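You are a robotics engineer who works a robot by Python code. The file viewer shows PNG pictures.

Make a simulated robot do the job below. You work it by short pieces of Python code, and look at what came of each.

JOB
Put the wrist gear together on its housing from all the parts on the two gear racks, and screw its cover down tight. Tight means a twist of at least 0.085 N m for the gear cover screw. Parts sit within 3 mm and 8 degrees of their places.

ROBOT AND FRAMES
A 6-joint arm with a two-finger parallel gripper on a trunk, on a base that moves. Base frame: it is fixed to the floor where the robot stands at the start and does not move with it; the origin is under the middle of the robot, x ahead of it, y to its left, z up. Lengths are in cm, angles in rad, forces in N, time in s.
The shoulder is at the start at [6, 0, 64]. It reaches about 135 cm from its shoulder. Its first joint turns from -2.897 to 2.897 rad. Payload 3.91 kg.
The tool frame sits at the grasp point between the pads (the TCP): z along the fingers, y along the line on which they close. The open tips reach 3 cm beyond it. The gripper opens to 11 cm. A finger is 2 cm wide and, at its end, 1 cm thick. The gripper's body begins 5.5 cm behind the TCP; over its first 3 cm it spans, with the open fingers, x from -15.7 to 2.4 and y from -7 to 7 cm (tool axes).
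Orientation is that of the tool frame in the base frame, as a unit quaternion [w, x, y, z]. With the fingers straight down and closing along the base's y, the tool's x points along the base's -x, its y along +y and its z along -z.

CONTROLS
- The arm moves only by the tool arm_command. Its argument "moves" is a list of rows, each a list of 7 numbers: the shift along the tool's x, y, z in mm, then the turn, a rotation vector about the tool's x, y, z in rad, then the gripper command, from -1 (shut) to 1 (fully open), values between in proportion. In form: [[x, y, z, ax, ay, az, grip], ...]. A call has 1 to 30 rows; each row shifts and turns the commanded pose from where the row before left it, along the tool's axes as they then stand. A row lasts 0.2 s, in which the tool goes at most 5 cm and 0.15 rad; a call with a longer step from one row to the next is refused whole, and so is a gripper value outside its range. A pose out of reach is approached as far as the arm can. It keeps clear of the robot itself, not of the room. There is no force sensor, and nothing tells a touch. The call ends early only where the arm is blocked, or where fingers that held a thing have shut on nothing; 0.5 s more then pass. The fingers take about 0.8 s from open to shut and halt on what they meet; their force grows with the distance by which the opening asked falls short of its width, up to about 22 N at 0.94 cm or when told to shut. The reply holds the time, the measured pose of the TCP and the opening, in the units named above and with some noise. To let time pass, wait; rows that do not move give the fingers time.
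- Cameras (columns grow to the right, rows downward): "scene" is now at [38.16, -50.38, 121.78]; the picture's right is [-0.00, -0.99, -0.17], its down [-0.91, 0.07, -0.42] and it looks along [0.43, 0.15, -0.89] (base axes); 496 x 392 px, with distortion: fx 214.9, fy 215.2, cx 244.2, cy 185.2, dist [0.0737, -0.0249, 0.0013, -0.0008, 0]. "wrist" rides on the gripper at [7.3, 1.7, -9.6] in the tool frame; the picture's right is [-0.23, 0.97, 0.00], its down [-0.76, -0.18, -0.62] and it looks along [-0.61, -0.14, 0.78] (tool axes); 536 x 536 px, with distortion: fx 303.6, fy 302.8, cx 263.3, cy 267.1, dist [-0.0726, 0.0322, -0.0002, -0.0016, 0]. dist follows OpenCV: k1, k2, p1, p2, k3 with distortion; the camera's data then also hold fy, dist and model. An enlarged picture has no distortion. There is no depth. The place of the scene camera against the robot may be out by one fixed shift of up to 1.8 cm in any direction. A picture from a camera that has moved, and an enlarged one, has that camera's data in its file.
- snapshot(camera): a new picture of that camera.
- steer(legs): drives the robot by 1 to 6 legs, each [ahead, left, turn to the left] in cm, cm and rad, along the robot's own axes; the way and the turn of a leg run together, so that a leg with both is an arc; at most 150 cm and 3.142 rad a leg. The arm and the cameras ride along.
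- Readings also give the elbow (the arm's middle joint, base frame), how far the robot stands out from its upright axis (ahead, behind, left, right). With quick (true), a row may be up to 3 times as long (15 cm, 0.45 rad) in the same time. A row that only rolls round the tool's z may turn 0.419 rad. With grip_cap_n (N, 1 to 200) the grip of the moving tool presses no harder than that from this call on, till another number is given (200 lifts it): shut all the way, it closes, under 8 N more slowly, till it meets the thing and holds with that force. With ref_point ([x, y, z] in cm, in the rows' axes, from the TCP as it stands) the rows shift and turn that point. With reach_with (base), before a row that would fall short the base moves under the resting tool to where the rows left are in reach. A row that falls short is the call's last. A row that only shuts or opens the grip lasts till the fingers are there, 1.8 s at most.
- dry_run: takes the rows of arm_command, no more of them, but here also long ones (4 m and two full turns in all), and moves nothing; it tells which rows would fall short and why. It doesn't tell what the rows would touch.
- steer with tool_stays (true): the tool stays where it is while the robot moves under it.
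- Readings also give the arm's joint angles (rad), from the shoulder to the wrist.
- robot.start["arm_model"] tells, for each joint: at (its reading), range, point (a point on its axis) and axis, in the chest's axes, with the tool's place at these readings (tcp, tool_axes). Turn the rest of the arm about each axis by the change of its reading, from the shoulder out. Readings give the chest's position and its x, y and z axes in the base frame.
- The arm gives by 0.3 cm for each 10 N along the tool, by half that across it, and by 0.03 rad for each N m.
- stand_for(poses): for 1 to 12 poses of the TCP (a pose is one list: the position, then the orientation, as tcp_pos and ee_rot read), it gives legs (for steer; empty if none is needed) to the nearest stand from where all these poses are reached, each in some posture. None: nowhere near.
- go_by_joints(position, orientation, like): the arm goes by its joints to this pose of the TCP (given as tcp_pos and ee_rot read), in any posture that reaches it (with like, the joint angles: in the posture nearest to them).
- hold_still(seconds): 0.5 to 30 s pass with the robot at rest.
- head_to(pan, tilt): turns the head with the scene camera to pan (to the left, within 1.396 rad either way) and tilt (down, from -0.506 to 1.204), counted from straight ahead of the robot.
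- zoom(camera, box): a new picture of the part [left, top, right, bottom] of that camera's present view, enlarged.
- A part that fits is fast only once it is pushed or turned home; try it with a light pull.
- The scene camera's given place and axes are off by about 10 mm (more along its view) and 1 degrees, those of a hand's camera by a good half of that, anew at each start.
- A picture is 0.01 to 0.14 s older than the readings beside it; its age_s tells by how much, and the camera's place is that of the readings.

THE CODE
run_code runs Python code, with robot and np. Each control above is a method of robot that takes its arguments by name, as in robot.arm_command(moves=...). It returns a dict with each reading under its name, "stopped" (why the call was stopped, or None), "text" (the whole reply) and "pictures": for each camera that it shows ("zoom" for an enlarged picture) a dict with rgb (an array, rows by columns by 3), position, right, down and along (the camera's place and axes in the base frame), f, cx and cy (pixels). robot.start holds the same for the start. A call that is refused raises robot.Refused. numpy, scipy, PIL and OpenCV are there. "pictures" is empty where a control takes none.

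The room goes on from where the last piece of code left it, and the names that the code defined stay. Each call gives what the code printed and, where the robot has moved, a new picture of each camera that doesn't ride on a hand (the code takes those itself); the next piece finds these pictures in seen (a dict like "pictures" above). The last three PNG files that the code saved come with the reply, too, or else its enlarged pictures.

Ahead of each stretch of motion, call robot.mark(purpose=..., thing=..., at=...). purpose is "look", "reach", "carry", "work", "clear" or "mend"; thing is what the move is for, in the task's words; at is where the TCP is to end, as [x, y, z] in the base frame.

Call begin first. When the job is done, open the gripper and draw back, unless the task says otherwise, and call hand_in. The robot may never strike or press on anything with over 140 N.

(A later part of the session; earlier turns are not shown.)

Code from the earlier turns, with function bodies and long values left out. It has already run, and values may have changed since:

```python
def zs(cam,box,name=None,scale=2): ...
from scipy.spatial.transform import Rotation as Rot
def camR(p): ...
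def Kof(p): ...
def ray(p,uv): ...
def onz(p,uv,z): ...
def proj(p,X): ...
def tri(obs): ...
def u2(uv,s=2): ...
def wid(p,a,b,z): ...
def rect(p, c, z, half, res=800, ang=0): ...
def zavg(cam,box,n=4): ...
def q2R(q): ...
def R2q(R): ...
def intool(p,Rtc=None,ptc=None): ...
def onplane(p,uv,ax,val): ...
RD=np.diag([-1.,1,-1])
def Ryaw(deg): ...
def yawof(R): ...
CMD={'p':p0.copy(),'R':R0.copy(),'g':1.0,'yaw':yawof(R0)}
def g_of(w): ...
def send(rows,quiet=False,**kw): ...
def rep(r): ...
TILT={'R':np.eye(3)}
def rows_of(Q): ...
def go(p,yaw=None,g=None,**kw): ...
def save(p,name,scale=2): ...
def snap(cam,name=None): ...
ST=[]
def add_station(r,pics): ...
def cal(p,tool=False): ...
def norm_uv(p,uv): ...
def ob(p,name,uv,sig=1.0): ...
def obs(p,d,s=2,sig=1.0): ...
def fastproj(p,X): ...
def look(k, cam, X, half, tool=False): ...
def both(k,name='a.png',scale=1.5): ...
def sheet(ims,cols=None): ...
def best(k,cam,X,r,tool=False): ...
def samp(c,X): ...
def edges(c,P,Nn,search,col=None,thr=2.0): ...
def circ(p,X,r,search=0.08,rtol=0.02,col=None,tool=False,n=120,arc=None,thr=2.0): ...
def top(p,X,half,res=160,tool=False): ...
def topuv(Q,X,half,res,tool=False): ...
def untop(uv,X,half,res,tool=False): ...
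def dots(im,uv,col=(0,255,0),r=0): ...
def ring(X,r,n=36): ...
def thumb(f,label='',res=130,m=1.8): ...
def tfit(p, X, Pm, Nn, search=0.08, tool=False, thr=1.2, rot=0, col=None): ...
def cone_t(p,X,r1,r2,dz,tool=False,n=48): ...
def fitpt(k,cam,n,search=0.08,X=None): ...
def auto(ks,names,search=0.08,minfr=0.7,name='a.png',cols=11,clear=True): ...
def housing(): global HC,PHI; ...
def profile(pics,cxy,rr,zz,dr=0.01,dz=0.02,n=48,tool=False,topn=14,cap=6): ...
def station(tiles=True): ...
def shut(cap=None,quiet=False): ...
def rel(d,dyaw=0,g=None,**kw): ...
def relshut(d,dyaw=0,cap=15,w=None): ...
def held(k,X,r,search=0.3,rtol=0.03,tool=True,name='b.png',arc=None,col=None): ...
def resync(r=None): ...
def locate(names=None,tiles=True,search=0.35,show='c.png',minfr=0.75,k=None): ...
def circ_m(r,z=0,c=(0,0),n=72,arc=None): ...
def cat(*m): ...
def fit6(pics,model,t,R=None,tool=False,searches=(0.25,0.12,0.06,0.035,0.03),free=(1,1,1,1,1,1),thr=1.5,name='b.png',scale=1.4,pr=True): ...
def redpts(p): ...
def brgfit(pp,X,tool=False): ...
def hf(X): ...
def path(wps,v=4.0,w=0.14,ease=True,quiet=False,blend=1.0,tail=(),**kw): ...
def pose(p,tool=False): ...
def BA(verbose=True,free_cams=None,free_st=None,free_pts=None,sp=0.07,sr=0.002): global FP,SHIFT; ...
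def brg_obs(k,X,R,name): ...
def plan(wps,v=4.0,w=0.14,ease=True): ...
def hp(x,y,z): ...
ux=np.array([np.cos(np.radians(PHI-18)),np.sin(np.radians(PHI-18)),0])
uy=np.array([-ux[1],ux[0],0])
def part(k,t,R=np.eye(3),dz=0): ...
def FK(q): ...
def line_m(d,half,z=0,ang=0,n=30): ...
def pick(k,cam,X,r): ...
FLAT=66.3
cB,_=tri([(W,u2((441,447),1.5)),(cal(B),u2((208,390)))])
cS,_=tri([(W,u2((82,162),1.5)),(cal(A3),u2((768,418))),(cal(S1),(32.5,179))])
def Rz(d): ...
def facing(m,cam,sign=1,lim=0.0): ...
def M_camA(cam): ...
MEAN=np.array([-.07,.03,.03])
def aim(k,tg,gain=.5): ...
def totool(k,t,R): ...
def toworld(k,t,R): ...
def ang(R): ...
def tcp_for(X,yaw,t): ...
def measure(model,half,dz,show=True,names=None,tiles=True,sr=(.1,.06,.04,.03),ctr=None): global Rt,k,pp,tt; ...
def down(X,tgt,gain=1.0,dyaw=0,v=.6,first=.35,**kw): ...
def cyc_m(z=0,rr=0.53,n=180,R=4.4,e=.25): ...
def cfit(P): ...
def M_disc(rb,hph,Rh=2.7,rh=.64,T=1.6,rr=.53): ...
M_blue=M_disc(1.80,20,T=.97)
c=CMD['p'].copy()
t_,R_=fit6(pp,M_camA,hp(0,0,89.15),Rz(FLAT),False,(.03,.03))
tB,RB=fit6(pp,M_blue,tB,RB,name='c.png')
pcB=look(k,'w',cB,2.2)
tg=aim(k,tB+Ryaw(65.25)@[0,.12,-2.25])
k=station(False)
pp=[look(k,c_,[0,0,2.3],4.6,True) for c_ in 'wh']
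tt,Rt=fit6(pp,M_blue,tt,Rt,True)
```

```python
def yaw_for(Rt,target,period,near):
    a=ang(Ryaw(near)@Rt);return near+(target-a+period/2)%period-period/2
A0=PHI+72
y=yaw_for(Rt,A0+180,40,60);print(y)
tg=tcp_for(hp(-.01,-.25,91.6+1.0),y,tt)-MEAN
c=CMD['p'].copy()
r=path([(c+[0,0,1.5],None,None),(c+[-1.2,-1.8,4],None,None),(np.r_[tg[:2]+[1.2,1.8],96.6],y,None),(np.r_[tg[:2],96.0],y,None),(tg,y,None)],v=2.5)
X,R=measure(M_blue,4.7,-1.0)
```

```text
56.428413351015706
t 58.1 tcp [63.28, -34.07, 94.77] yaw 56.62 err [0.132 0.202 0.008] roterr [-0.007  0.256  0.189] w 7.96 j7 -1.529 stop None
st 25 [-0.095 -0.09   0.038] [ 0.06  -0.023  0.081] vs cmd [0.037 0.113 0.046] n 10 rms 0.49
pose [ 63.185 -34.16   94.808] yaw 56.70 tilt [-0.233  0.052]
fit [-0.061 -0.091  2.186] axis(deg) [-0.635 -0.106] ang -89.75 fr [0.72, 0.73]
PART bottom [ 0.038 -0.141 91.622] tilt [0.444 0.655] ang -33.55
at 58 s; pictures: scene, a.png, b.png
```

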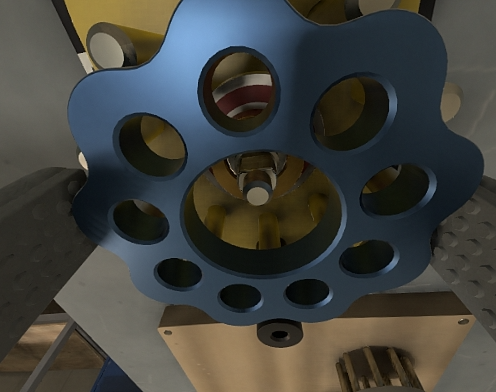

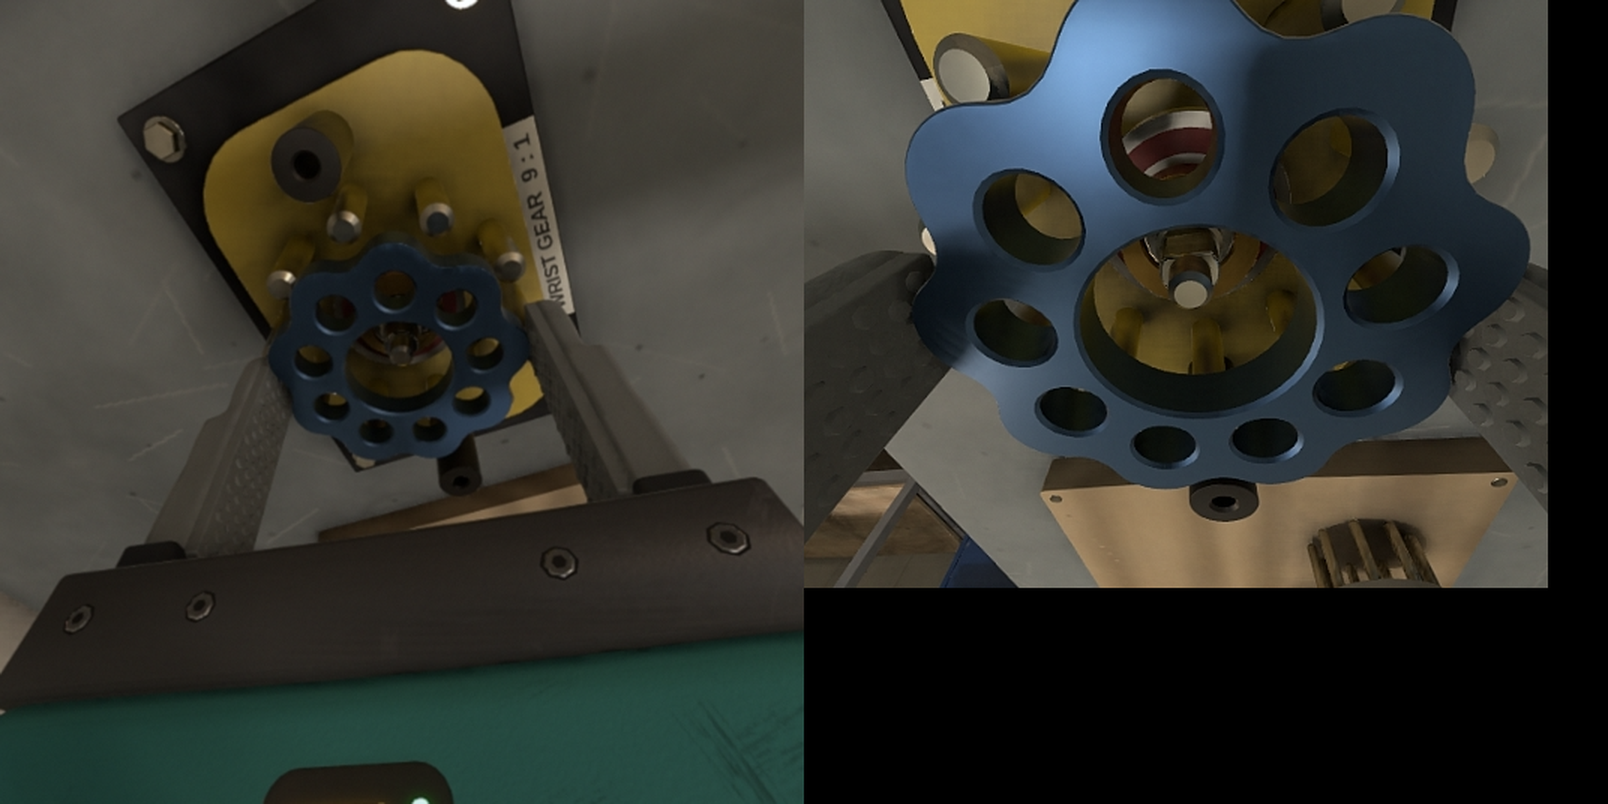

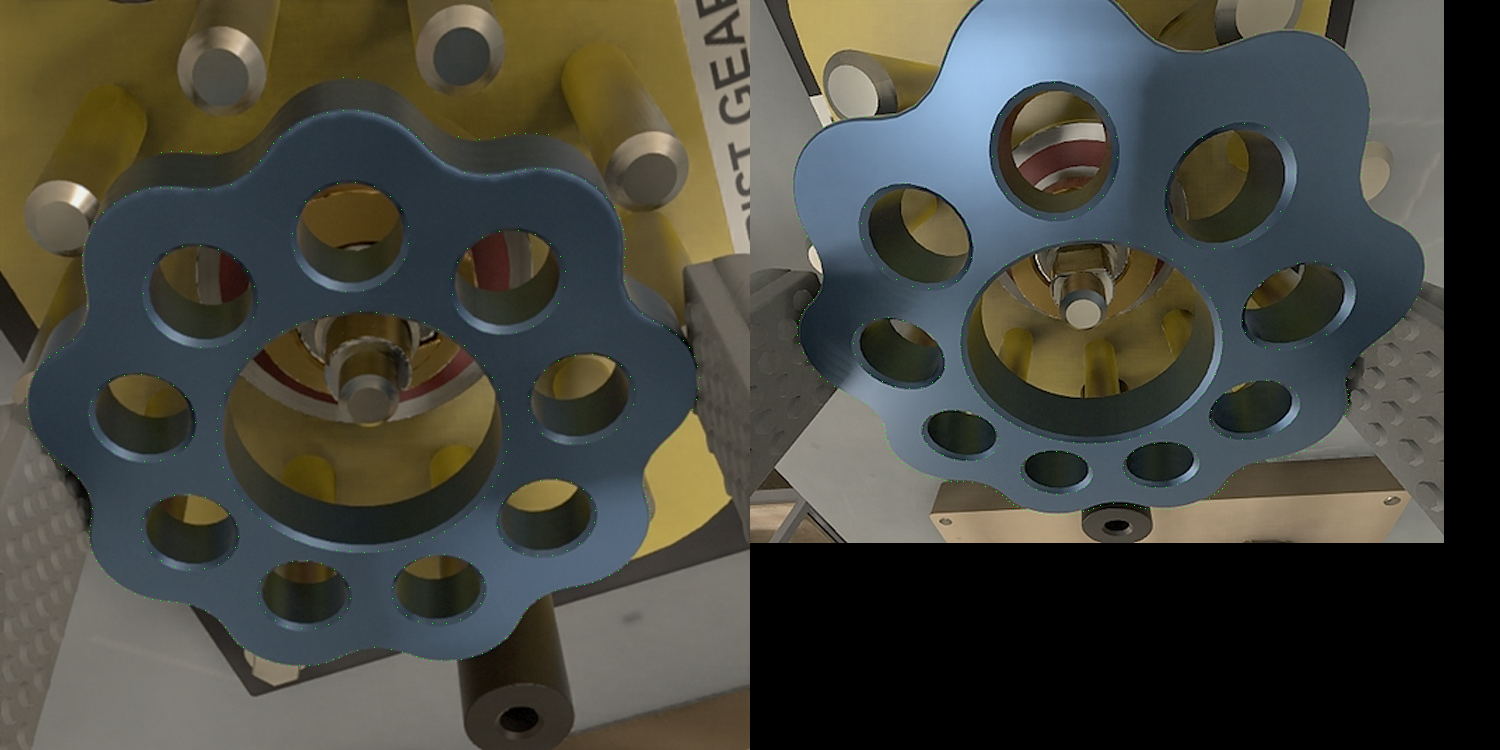

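```python
def place(Xb,a,period,dz,gain=.9,level=1.0,v=.25,first=.35,**kw):
    # bring the held part's point (dz along its axis) to Xb, upright, at angle a
    s=ST[k];Rw=s['R']@Rt;n=Rw[:,2];C=Rot.from_rotvec(np.cross(n,[0,0,1])*level).as_matrix()
    dy=0 if a is None else (a-ang(Rw)+period/2)%period-period/2
    Rn=Rz(dy)@C@s['R'];tg=aim(k,np.array(Xb)-Rn@(tt+Rt[:,2]*dz),gain)
    TILT['R']=Rz(dy)@C@TILT['R']@Rz(-dy);c=CMD['p'].copy()
    return path([(np.r_[tg[:2],c[2]+(tg[2]-c[2])*first],CMD['yaw']+dy,None),(tg,None,None)],v=v,blend=.5,**kw)
r=place(hp(0,-.25,90.97),A0+180,40,-1.0,level=.8)
X,R=measure(M_blue,4.7,-1.0)
```

```text
t 59.3 tcp [63.14, -34.16, 94.32] yaw 56.21 err [0.091 0.207 0.209] roterr [-0.017  0.187  0.014] w 7.96 j7 -1.527 stop None
st 26 [-0.148 -0.081 -0.062] [-0.057 -0.102 -0.   ] vs cmd [-0.058  0.126  0.148] n 11 rms 0.58
pose [ 62.992 -34.241  94.258] yaw 56.21 tilt [0.453 0.26 ]
fit [-0.061 -0.094  2.199] axis(deg) [-0.292 -0.119] ang -89.78 fr [0.62, 0.71]
PART bottom [-0.072 -0.262 91.06 ] tilt [-0.141 -0.154] ang -34.02
at 59 s; pictures: scene, a.png, b.png
```

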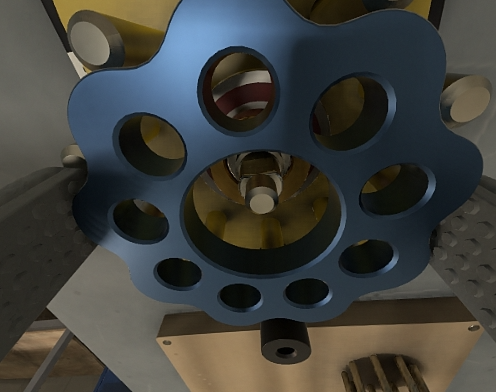

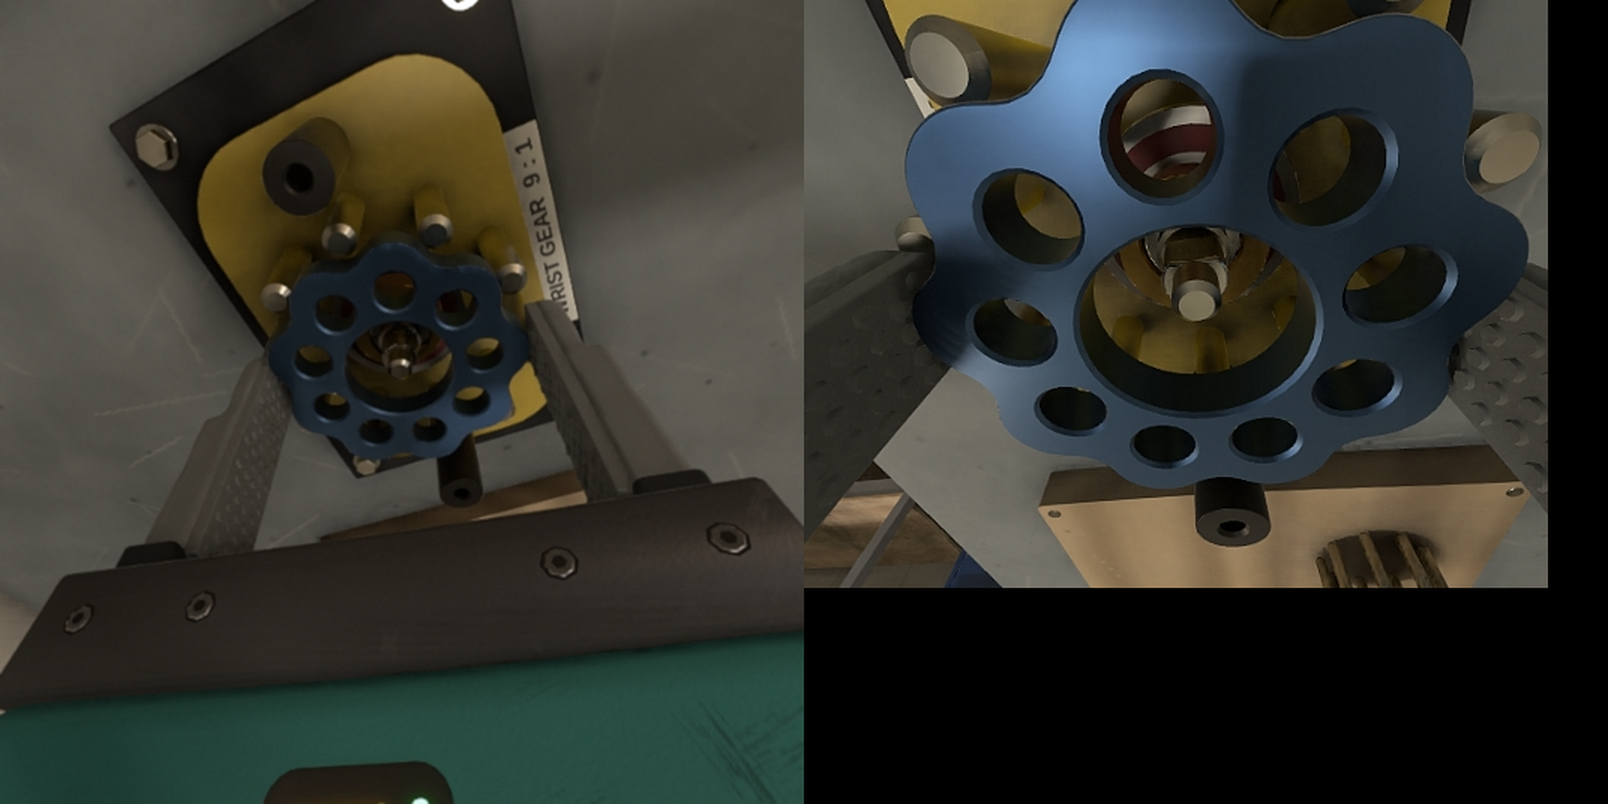

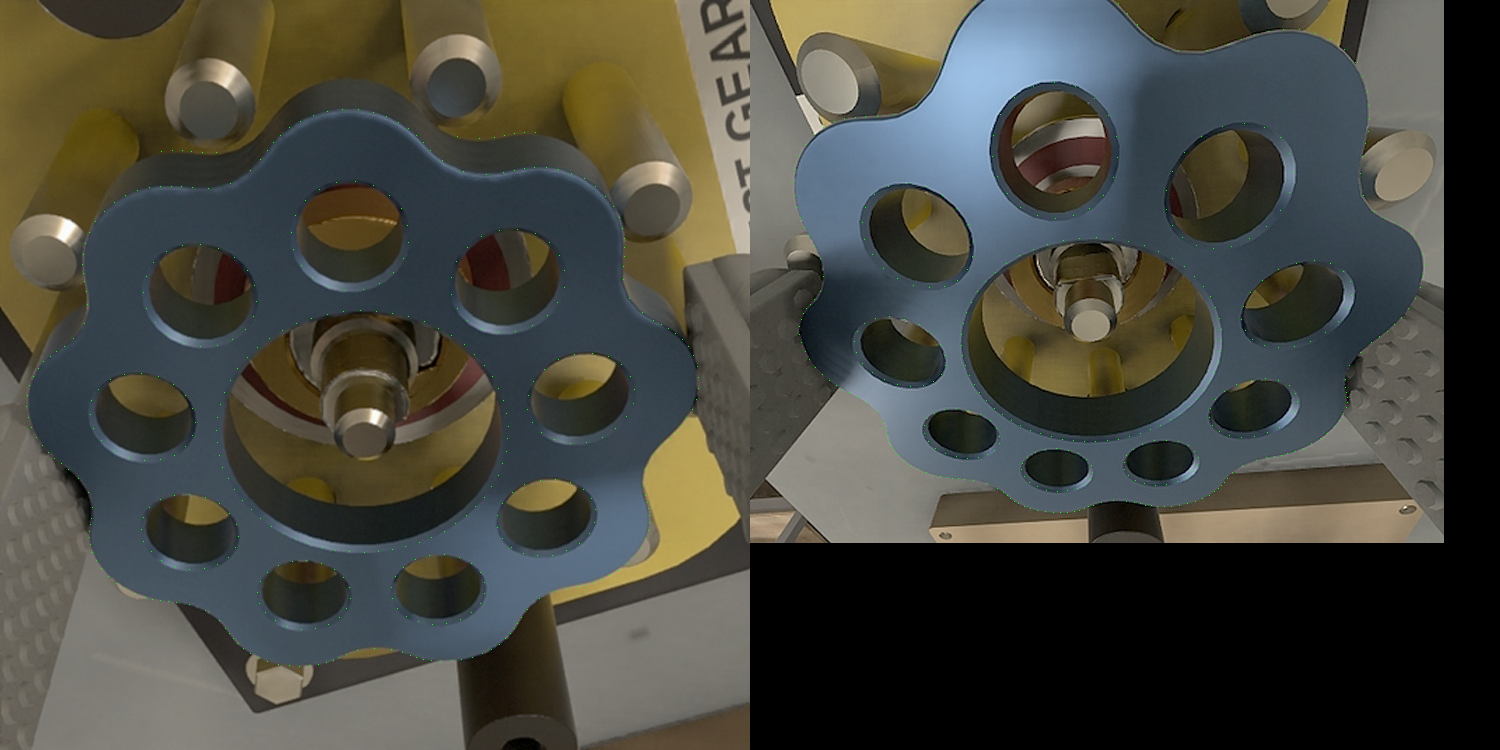

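```python
r=rel(ux*.06+[0,0,-.16],.15)
X,R=measure(M_blue,4.7,-1.0,False)
```

```text
t 59.7 tcp [63.02, -34.26, 94.19] yaw 56.21 err [-0.084  0.131  0.239] roterr [ 0.085  0.242 -0.135] w 7.96 j7 -1.529 stop None
st 27 [-0.02  -0.002  0.007] [-0.096 -0.1   -0.015] vs cmd [-0.104  0.129  0.247] n 11 rms 0.45
pose [ 63.    -34.262  94.197] yaw 56.19 tilt [0.396 0.322]
fit [-0.061 -0.092  2.197] axis(deg) [-0.259 -0.135] ang -89.77 fr [0.61, 0.71]
PART bottom [-0.061 -0.275 91.001] tilt [-0.054 -0.223] ang -34.04
at 60 s; pictures: scene, b.png
```

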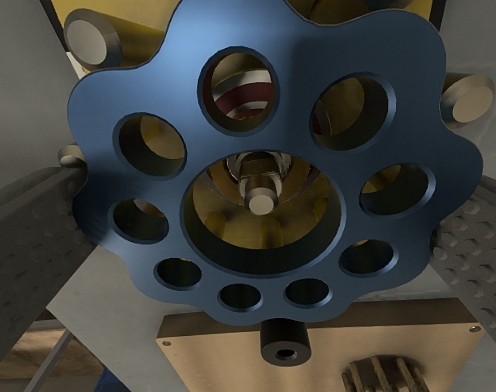

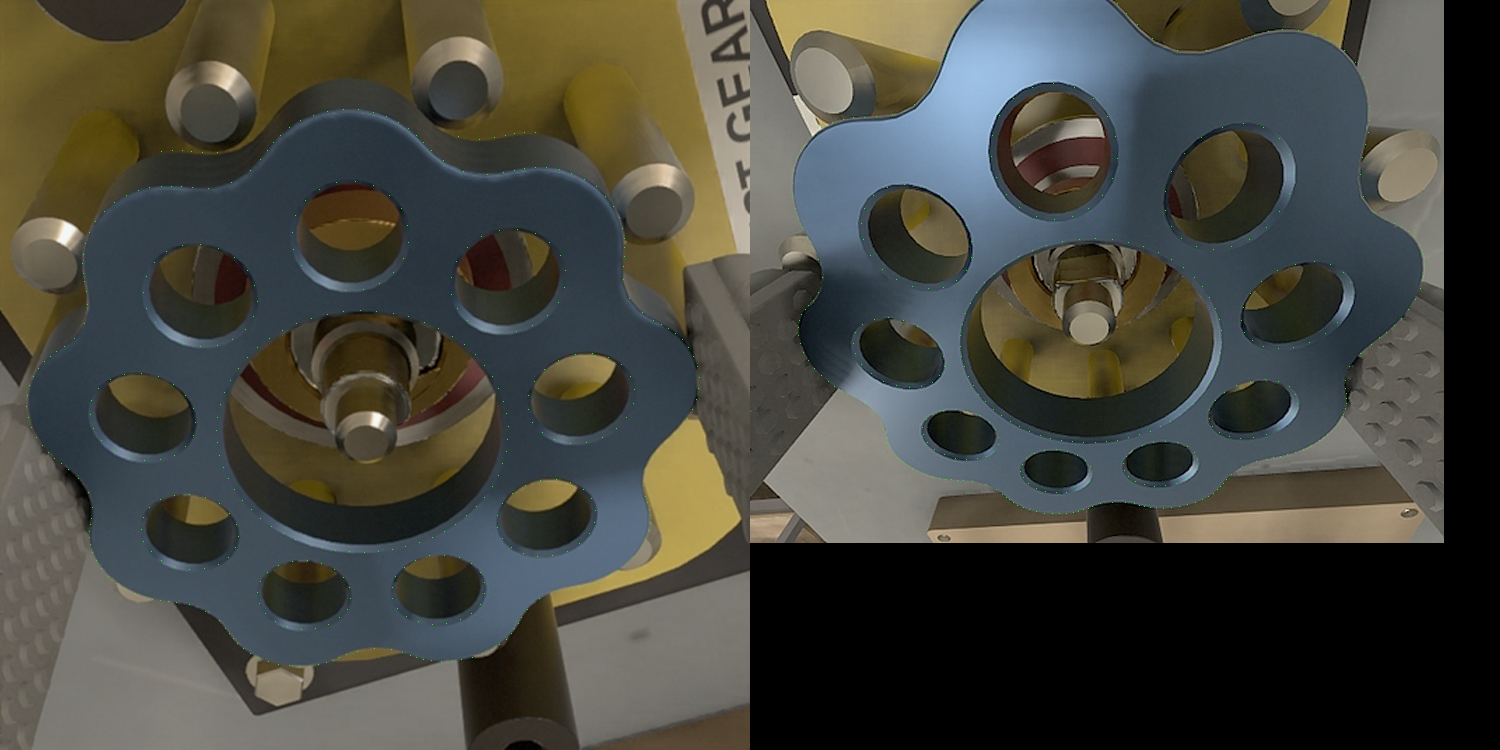

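```python
robot.mark(purpose='clear',thing='blue disc',at=[63.0,-34.26,94.3])
r=rel([0,0,.15],0,g_of(8.7),tail=(None,None))
k=locate(show=None);both(k)
pp=[look(k,c_,hp(0,-.25,89.15),4.7) for c_ in 'wh'];t_,R_=fit6(pp,M_blue,hp(0,-.25,89.15),Rz(A0+180));print(hf(t_))
```

```text
t 60.4 tcp [63.15, -34.24, 94.12] yaw 56.21 err [0.046 0.151 0.019] roterr [ 0.187  0.297 -0.135] w 8.67 j7 -1.527 stop None
st 28 [-0.076  0.013  0.117] [-0.097 -0.051 -0.025] vs cmd [-0.03   0.164  0.136] n 23 rms 0.45
pose [ 63.074 -34.227  94.237] yaw 56.18 tilt [0.294 0.423]
fit [ 63.187 -34.266  89.11 ] axis(deg) [ 0.058 -0.058] ang -114.15 fr [0.63, 0.8]
[ 0.    -0.269 89.11 ]
at 60 s; pictures: scene, a.png, b.png
```

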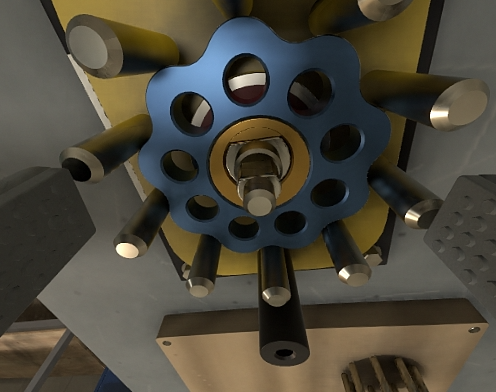

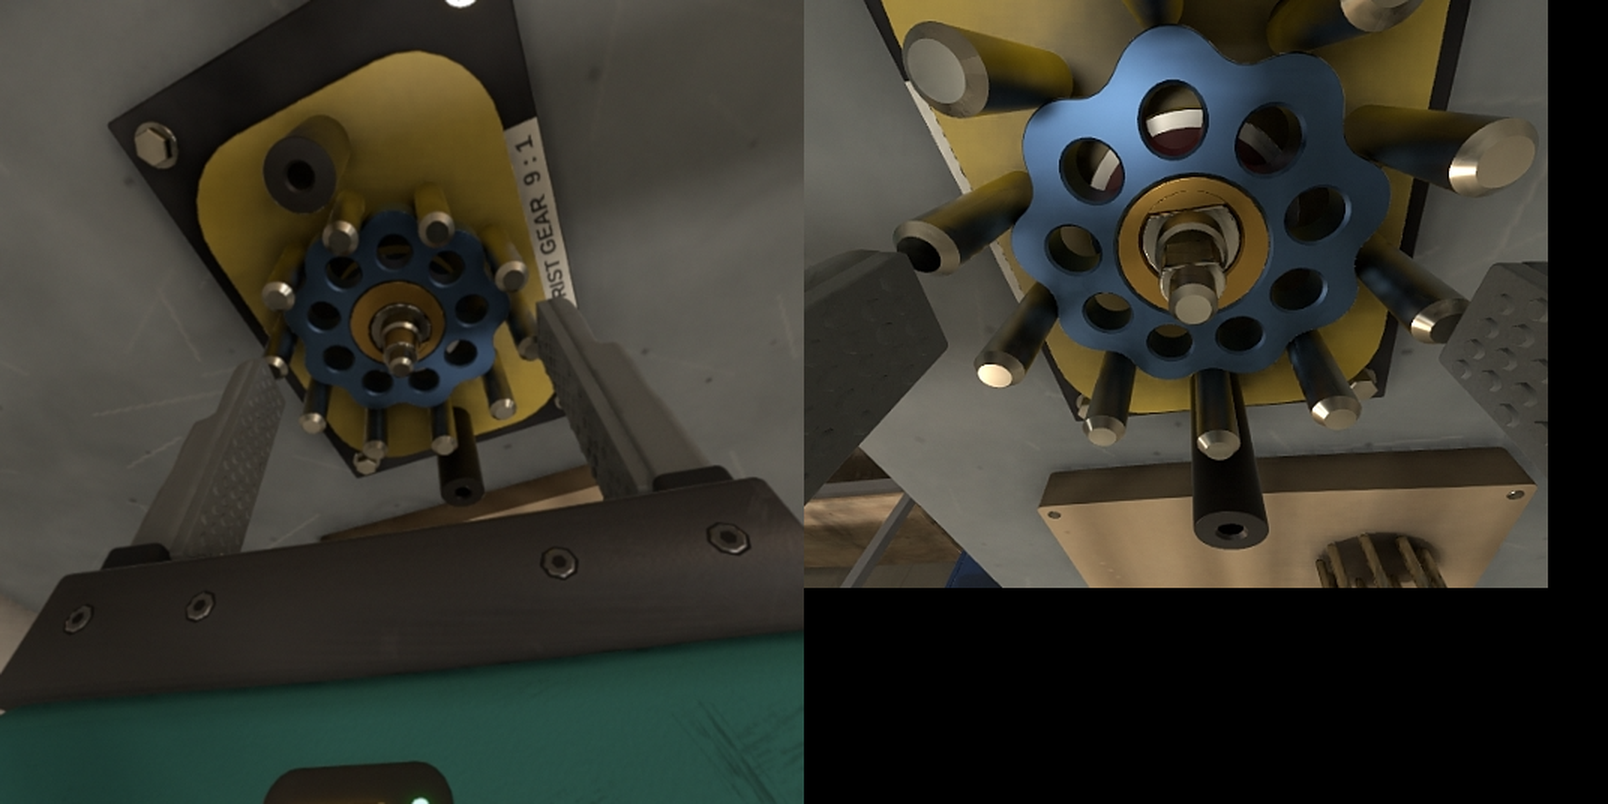

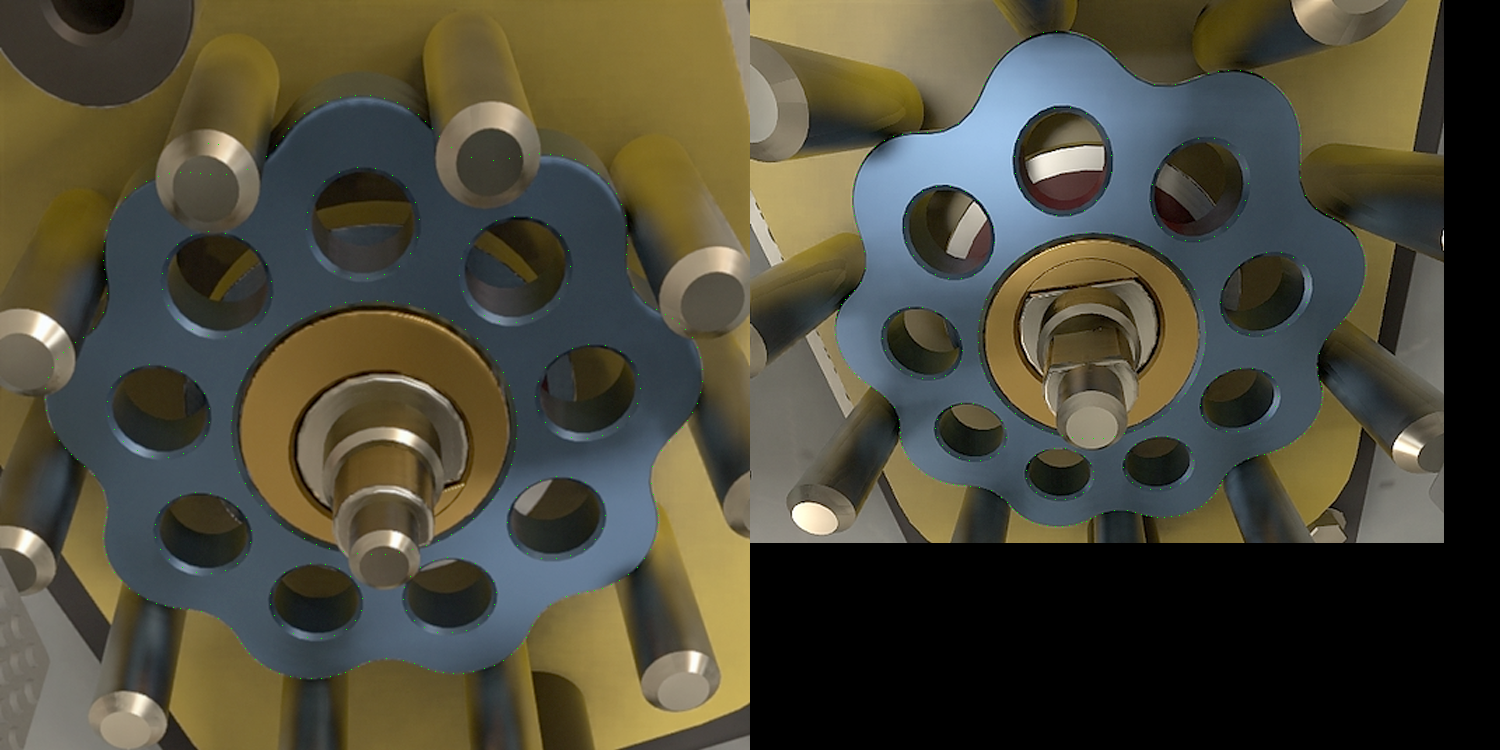

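```python
TILT['R']=np.eye(3)
robot.mark(purpose='reach',thing='spacer',at=[80.6,-12.8,89.85])
c=CMD['p'].copy();MEANL=np.array([-.2,.12,.0]);g=np.r_[cS[:2],92.6]-MEANL
r=path([(c+[0,0,1.6],None,None),(c+[1.2,1.5,3],None,None),(g+[-1.5,-1.8,4],56,g_of(5.4)),(g+[0,0,1.8],56,None),(g,56,None)],v=3.2)
k=station(False);pp=[look(k,c_,cS,2.8) for c_ in 'wh'];cS=held(k,cS,1.98,.3,.02,False,None)
print(profile(pp,cS,(.6,2.2),(86.5,88.0),topn=6))
def M_sp(cam): return cat(circ_m(1.985,0,n=60),circ_m(.86,0,n=40),circ_m(.775,-.08,n=40),facing(circ_m(2.0,-.78,n=60),cam,1,.15))
tS,RS=fit6(pp,M_sp,cS,None,False,(.06,.04,.03),(1,1,1,1,1,0));print(totool(k,tS,RS)[0])
```

```text
t 63.5 tcp [80.84, -12.96, 92.75] yaw 56.05 err [ 0.063 -0.014  0.15 ] roterr [0.202 0.108 0.051] w 5.54 j7 -1.154 stop None
centre [ 80.724 -12.686  87.53 ] miss 0.002 r [1.991, 1.987] fr [0.91, 0.96]
[(87.62, 0.82, 0.51), (87.56, 0.85, 0.72), (87.54, 1.99, 0.76), (87.48, 0.77, 0.81), (86.86, 0.76, 0.48), (86.82, 2.01, 0.39)]
fit [ 80.73  -12.684  87.543] axis(deg) [ 0.203 -0.183] ang 0.00 fr [0.79, 0.94]
[-0.158  0.227  5.208]
at 63 s; pictures: scene, b.png
```

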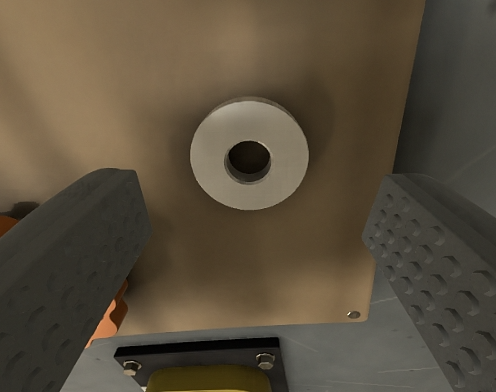

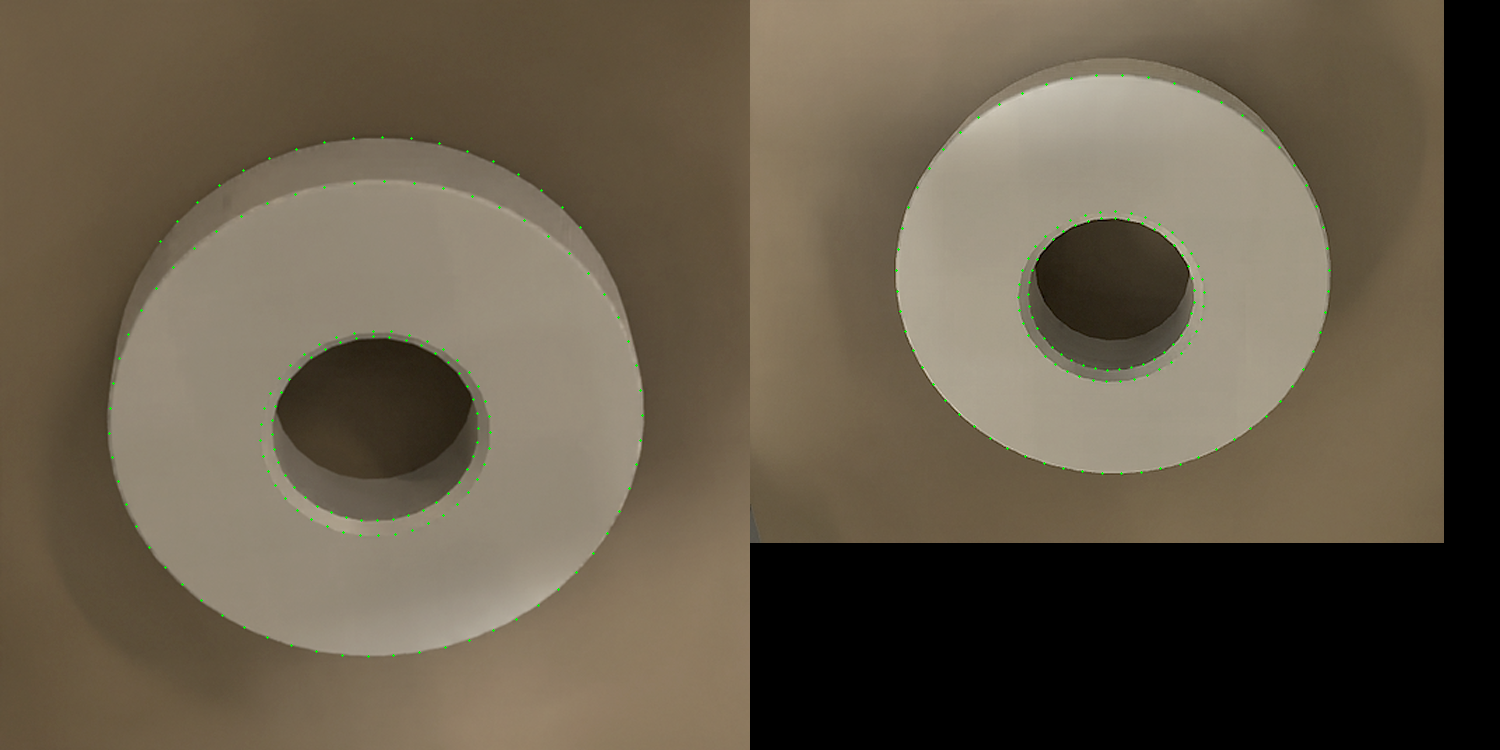

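```python
tg=aim(k,tS+[0,0,2.27],.5)
r=path([(tg+[0,0,1.3],None,g_of(4.9)),(tg,None,None)],v=1.0,tail=(None,-1))
k=station(False);pp=[look(k,c,[0,0,2.3],2.5,True) for c in 'wh']
X=held(k,[0,0,2.27],1.985,.3,.02,True,None)
tt,Rt=fit6(pp,M_sp,X,RD,True,(.06,.04,.03),(1,1,1,1,1,0))
```

```text
t 65.9 tcp [80.74, -12.33, 89.8] yaw 56.05 err [0.006 0.362 0.077] roterr [0.256 0.006 0.051] w 3.87 j7 -1.145 stop None
centre [0.221 0.005 2.278] miss 0.002 r [1.986, 1.981] fr [0.84, 0.78]
fit [ 0.218 -0.002  2.27 ] axis(deg) [ 0.143 -0.377] ang -180.00 fr [0.66, 0.86]
at 66 s; pictures: scene, b.png
```

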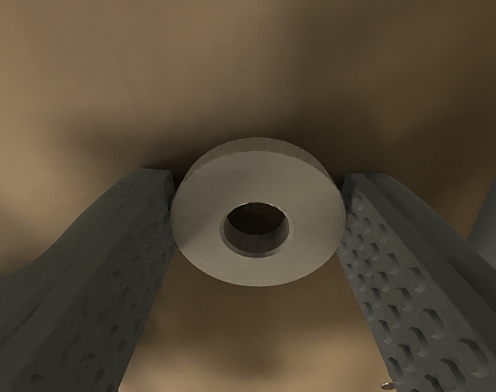

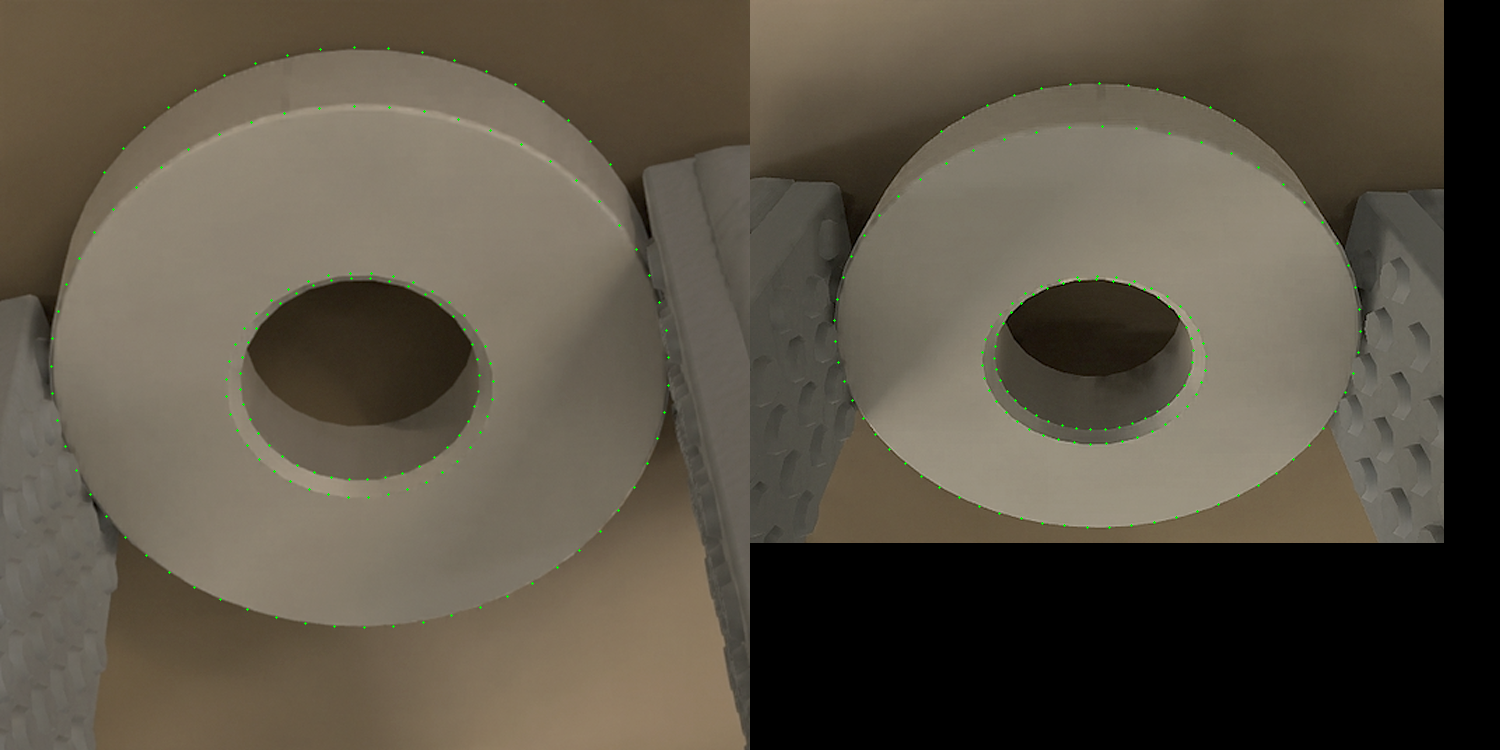

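```python
MEAN=np.array([-.05,.1,.07])
y=56;tg=tcp_for(hp(0,0,91.35+.8),y,tt)-MEAN
robot.mark(purpose='carry',thing='spacer',at=(tg-[0,0,2.2]).tolist())
c=CMD['p'].copy()
r=path([(c+[0,0,2.5],None,None),(c+[-1.5,-1.8,6],None,None),(np.r_[tg[:2]+[1.3,1.6],96.6],y,None),(np.r_[tg[:2],96.2],y,None),(tg+[0,0,.7],y,None)],v=2.8)
def measure(model,half,dz,show=True,names=None,tiles=True,sr=(.1,.06,.04,.03),ctr=None,free=(1,1,1,1,1,1)):
    global k,tt,Rt,pp
    k=locate(names,tiles,show=None)
    if show: both(k)
    pp=[look(k,c,tt if ctr is None else ctr,half,True) for c in 'wh'];tt,Rt=fit6(pp,model,tt,Rt,True,sr,free)
    t,R=toworld(k,tt,Rt);X=t+R[:,2]*dz;print('PART bottom',hf(X),'tilt',np.degrees([R[:,2]@ux,R[:,2]@uy]),'ang %.2f'%ang(R));return X,R
RND=(1,1,1,1,1,0)
X,R=measure(M_sp,2.5,-.8,False,free=RND)
```

```text
t 69.2 tcp [63.56, -33.96, 95.03] yaw 56.05 err [ 0.095 -0.022 -0.02 ] roterr [0.256 0.006 0.051] w 3.87 j7 -1.515 stop None
st 31 [ 0.057  0.058 -0.02 ] [-0.007 -0.065  0.041] vs cmd [ 0.151  0.036 -0.04 ] n 17 rms 0.37
pose [ 63.617 -33.902  95.01 ] yaw 56.09 tilt [0.059 0.249]
fit [ 0.208 -0.005  2.27 ] axis(deg) [-0.596 -0.748] ang 180.00 fr [0.91, 0.77]
PART bottom [ 0.201  0.039 91.939] tilt [0.888 0.203] ang 56.10
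at 69 s; pictures: scene, b.png
```

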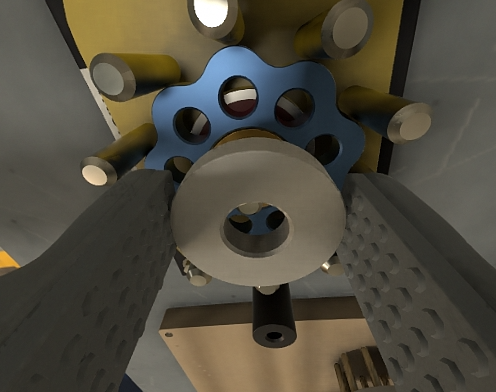

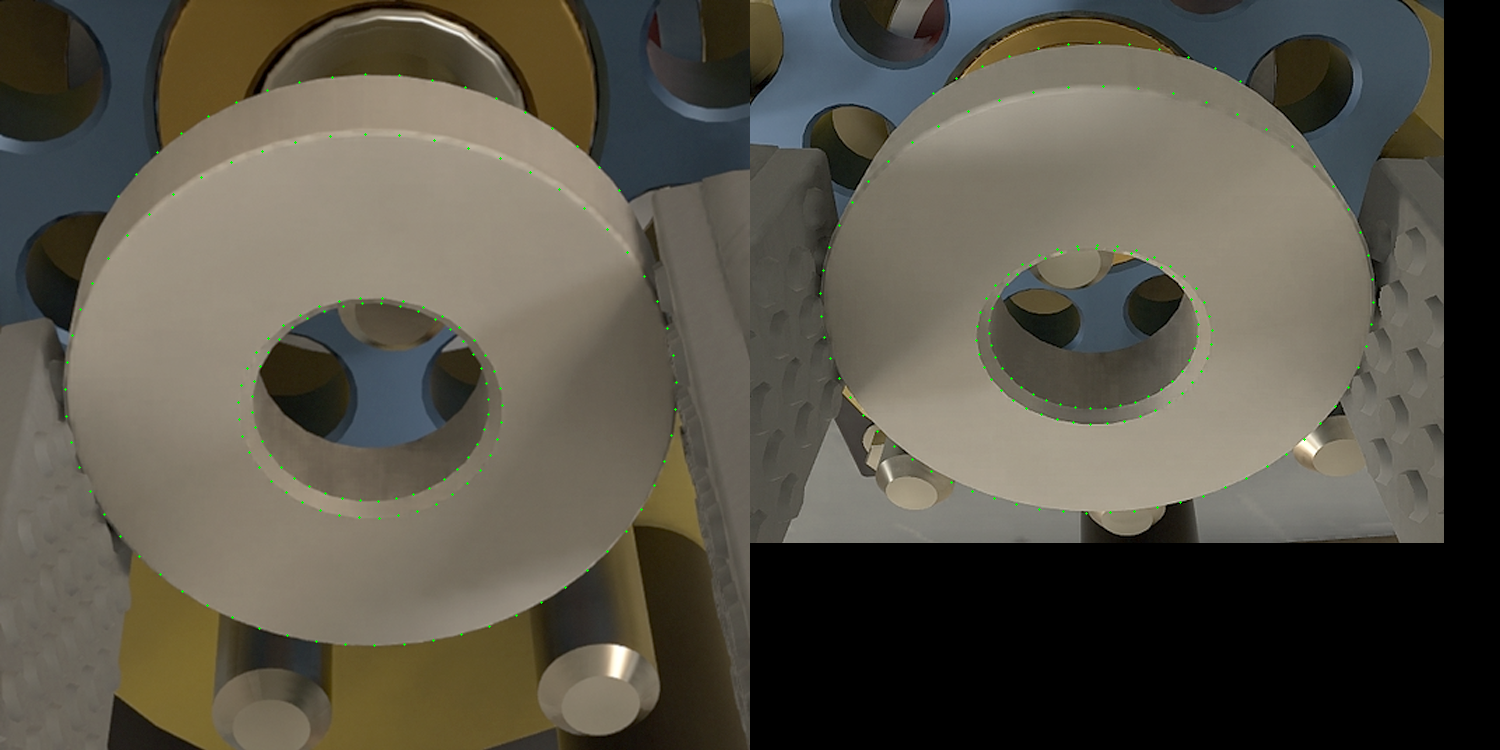

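```python
r=down(X,hp(0,0,90.15),.65,v=.45,first=.3)
X,R=measure(M_sp,2.5,-.8,False,free=RND)
```

```text
t 70.9 tcp [63.32, -33.85, 93.29] yaw 56.05 err [-0.016  0.065  0.068] roterr [0.256 0.006 0.051] w 3.87 j7 -1.515 stop None
st 32 [ 0.035  0.079 -0.019] [-0.03  -0.022  0.047] vs cmd [0.018 0.145 0.048] n 16 rms 0.52
pose [ 63.355 -33.771  93.271] yaw 56.10 tilt [0.015 0.226]
fit [ 0.216 -0.001  2.275] axis(deg) [-0.02  -0.227] ang -180.00 fr [0.75, 0.79]
PART bottom [-0.091  0.052 90.195] tilt [ 0.304 -0.233] ang 56.10
at 71 s; pictures: scene, b.png
```

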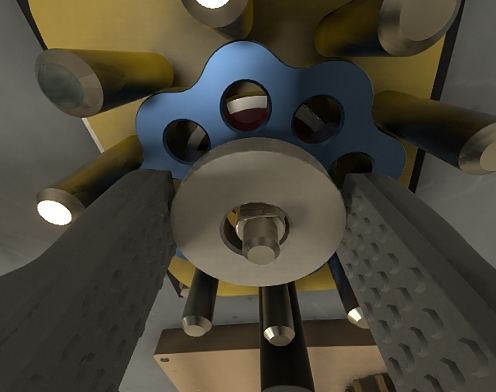

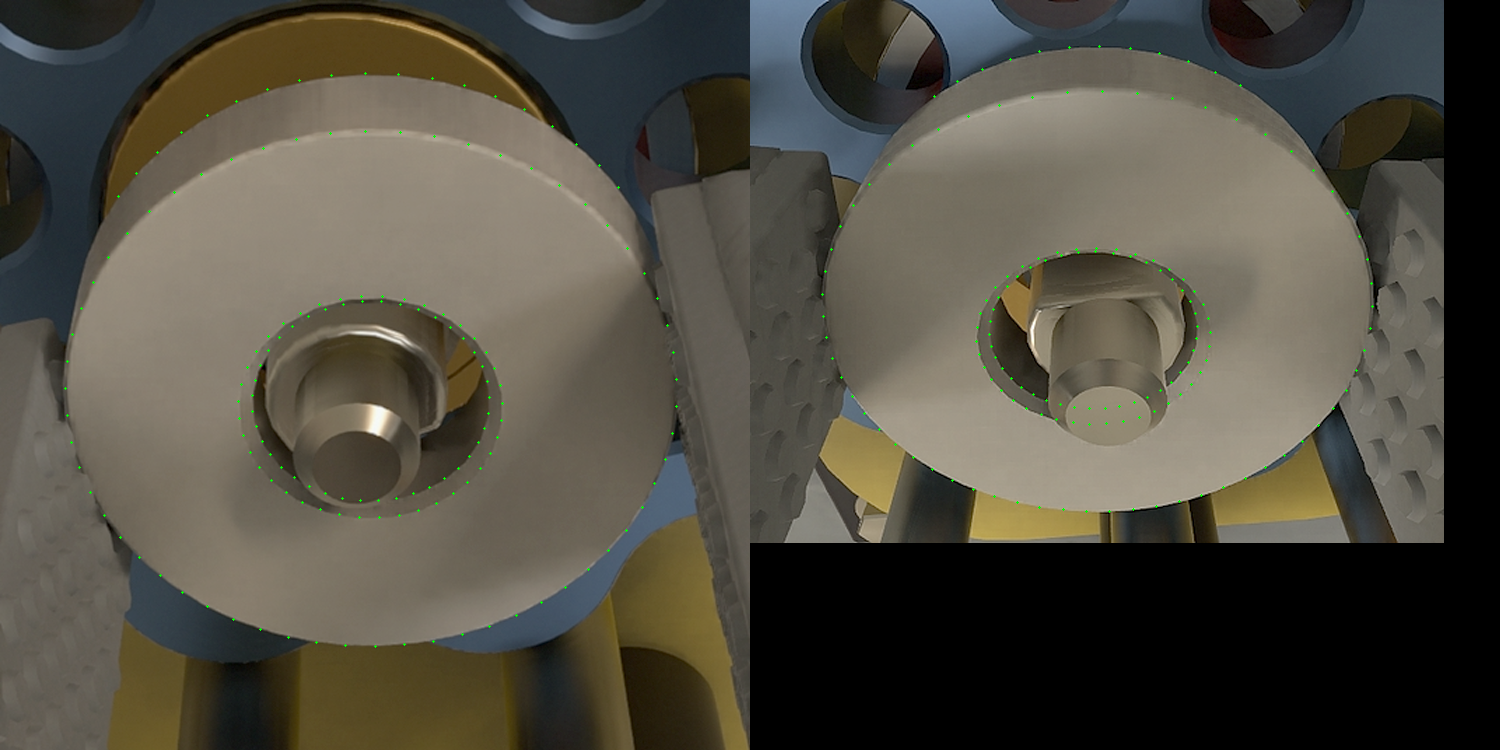

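```python
def nudge(X,tgt,f=.6,v=.25,first=.2,dyaw=0,**kw):
    d=np.array(tgt)-X;d[:2]*=f;c=CMD['p'].copy()
    return path([(c+[d[0],d[1],d[2]*first],CMD['yaw']+dyaw,None),(c+d,None,None)],v=v,**kw)
r=nudge(X,hp(0,0,89.12),.7,first=.12)
X,R=measure(M_sp,2.5,-.8,False,free=RND)
```

```text
t 72.6 tcp [63.37, -33.77, 92.19] yaw 56.21 err [-0.01   0.204  0.043] roterr [ 0.209 -0.149  0.206] w 3.87 j7 -1.515 stop None
st 33 [ 0.059 -0.045  0.032] [-0.067  0.069 -0.121] vs cmd [0.05  0.158 0.074] n 13 rms 0.37
pose [ 63.429 -33.815  92.222] yaw 56.08 tilt [0.08  0.141]
fit [ 0.218 -0.     2.275] axis(deg) [ 0.025 -0.116] ang -180.00 fr [0.66, 0.8]
PART bottom [ 0.001  0.036 89.146] tilt [ 0.094 -0.206] ang 56.08
at 73 s; pictures: scene, b.png
```

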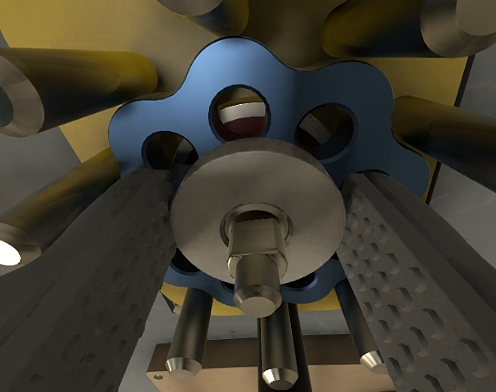

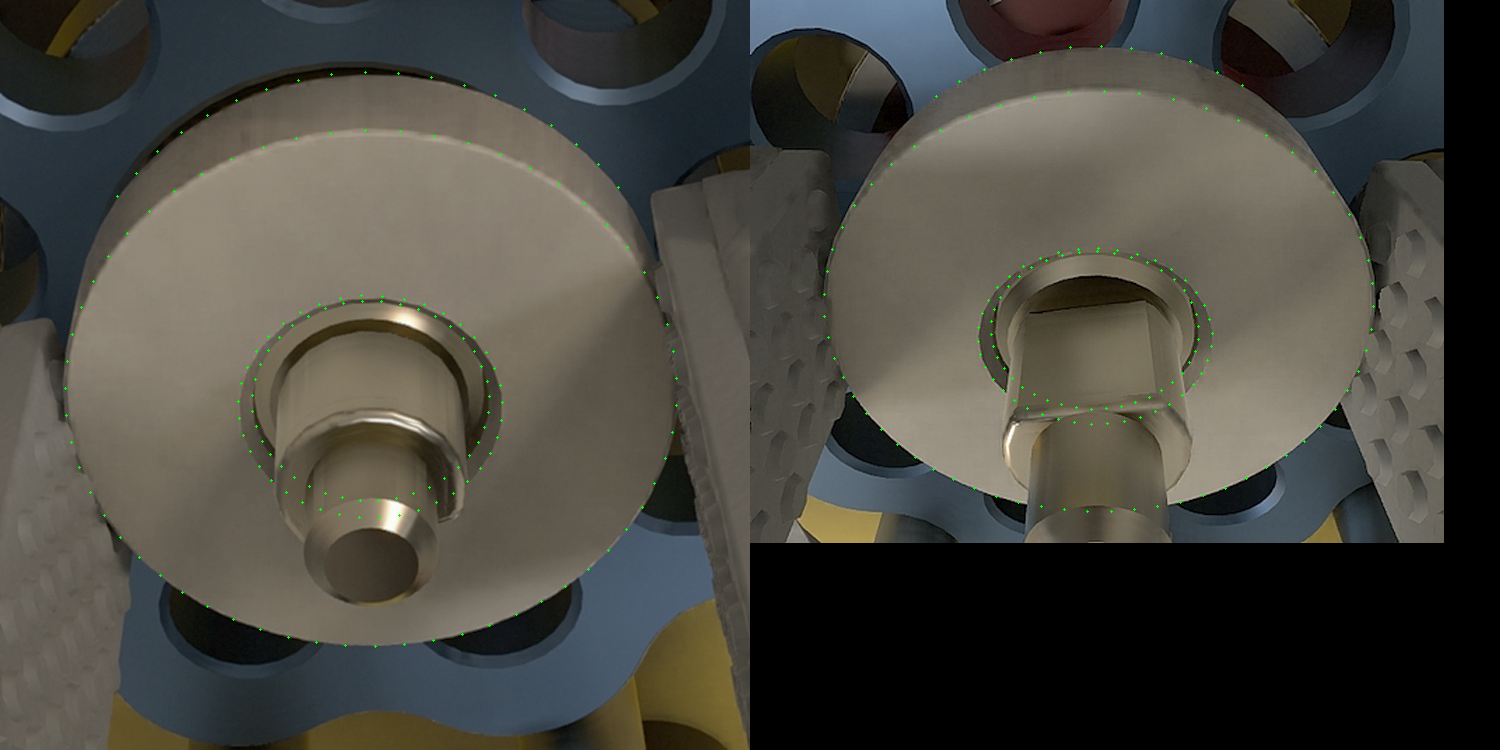

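```python
def M_camB(cam): return cat(circ_m(1.48,0,(.25,0),60),circ_m(.685,0,n=30,arc=(55,305)),circ_m(.62,-.07,n=30,arc=(55,305)),line_m(.425,.36,-.01,0,30),facing(circ_m(1.5,-.94,(.25,0),60),cam,1,.15))
f=circ(pcB,np.r_[cB[:2],87.68],1.48,.4,.02);print(f['c'],f['r'],f['fr'])
tC,RC=fit6([pcB],M_camB,f['c']-.25*Rz(25)[:,0],Rz(25),False,(.08,.05,.03),(1,1,0,0,0,1),name='c.png')
y=ang(RC)
robot.mark(purpose='clear',thing='spacer',at=[63.4,-33.9,96])
r=rel([0,0,0.03],0,g_of(4.7),tail=(None,))
robot.mark(purpose='reach',thing='upper cam',at=[f['c'][0],f['c'][1],89.85])
c=CMD['p'].copy();g=np.r_[f['c'][:2],92.8]-[-.15,.22,0]
r=path([(c+[0,0,2],None,None),(c+[0,0,3.8],None,None),(c+[.6,1.8,5.2],None,None),(g+[-.7,-2,4],y,g_of(4.4)),(g+[0,0,1.8],y,None),(g,y,None)],v=3.2)
k=station(False);pp=[look(k,c_,f['c'],2.2) for c_ in 'wh'];X=held(k,f['c'],1.48,.3,.02,False,None)
tC,RC=fit6(pp,M_camB,X-.25*RC[:,0],RC,False,(.06,.04,.03));print(totool(k,tC,RC)[0])
```

```text
[76.184  4.224 87.68 ] 1.4813166673809588 0.975
fit [75.953  4.14  87.68 ] axis(deg) [0. 0.] ang 17.92 fr [0.88]
t 73.4 tcp [63.34, -33.8, 92.16] yaw 56.21 err [-0.04   0.174 -0.017] roterr [ 0.209 -0.149  0.206] w 4.7 j7 -1.517 stop None
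t 78.0 tcp [76.26, 4.2, 92.97] yaw 18.06 err [-0.074  0.196  0.17 ] roterr [ 0.244 -0.077  0.136] w 4.38 j7 -0.257 stop None
centre [76.224  4.209 87.769] miss 0.002 r [1.482, 1.486] fr [0.93, 0.92]
fit [76.006  4.115 87.78 ] axis(deg) [1.045 0.245] ang 22.83 fr [0.89, 0.92]
[ 0.281 -0.021  5.189]
at 78 s; pictures: scene, c.png, b.png
```

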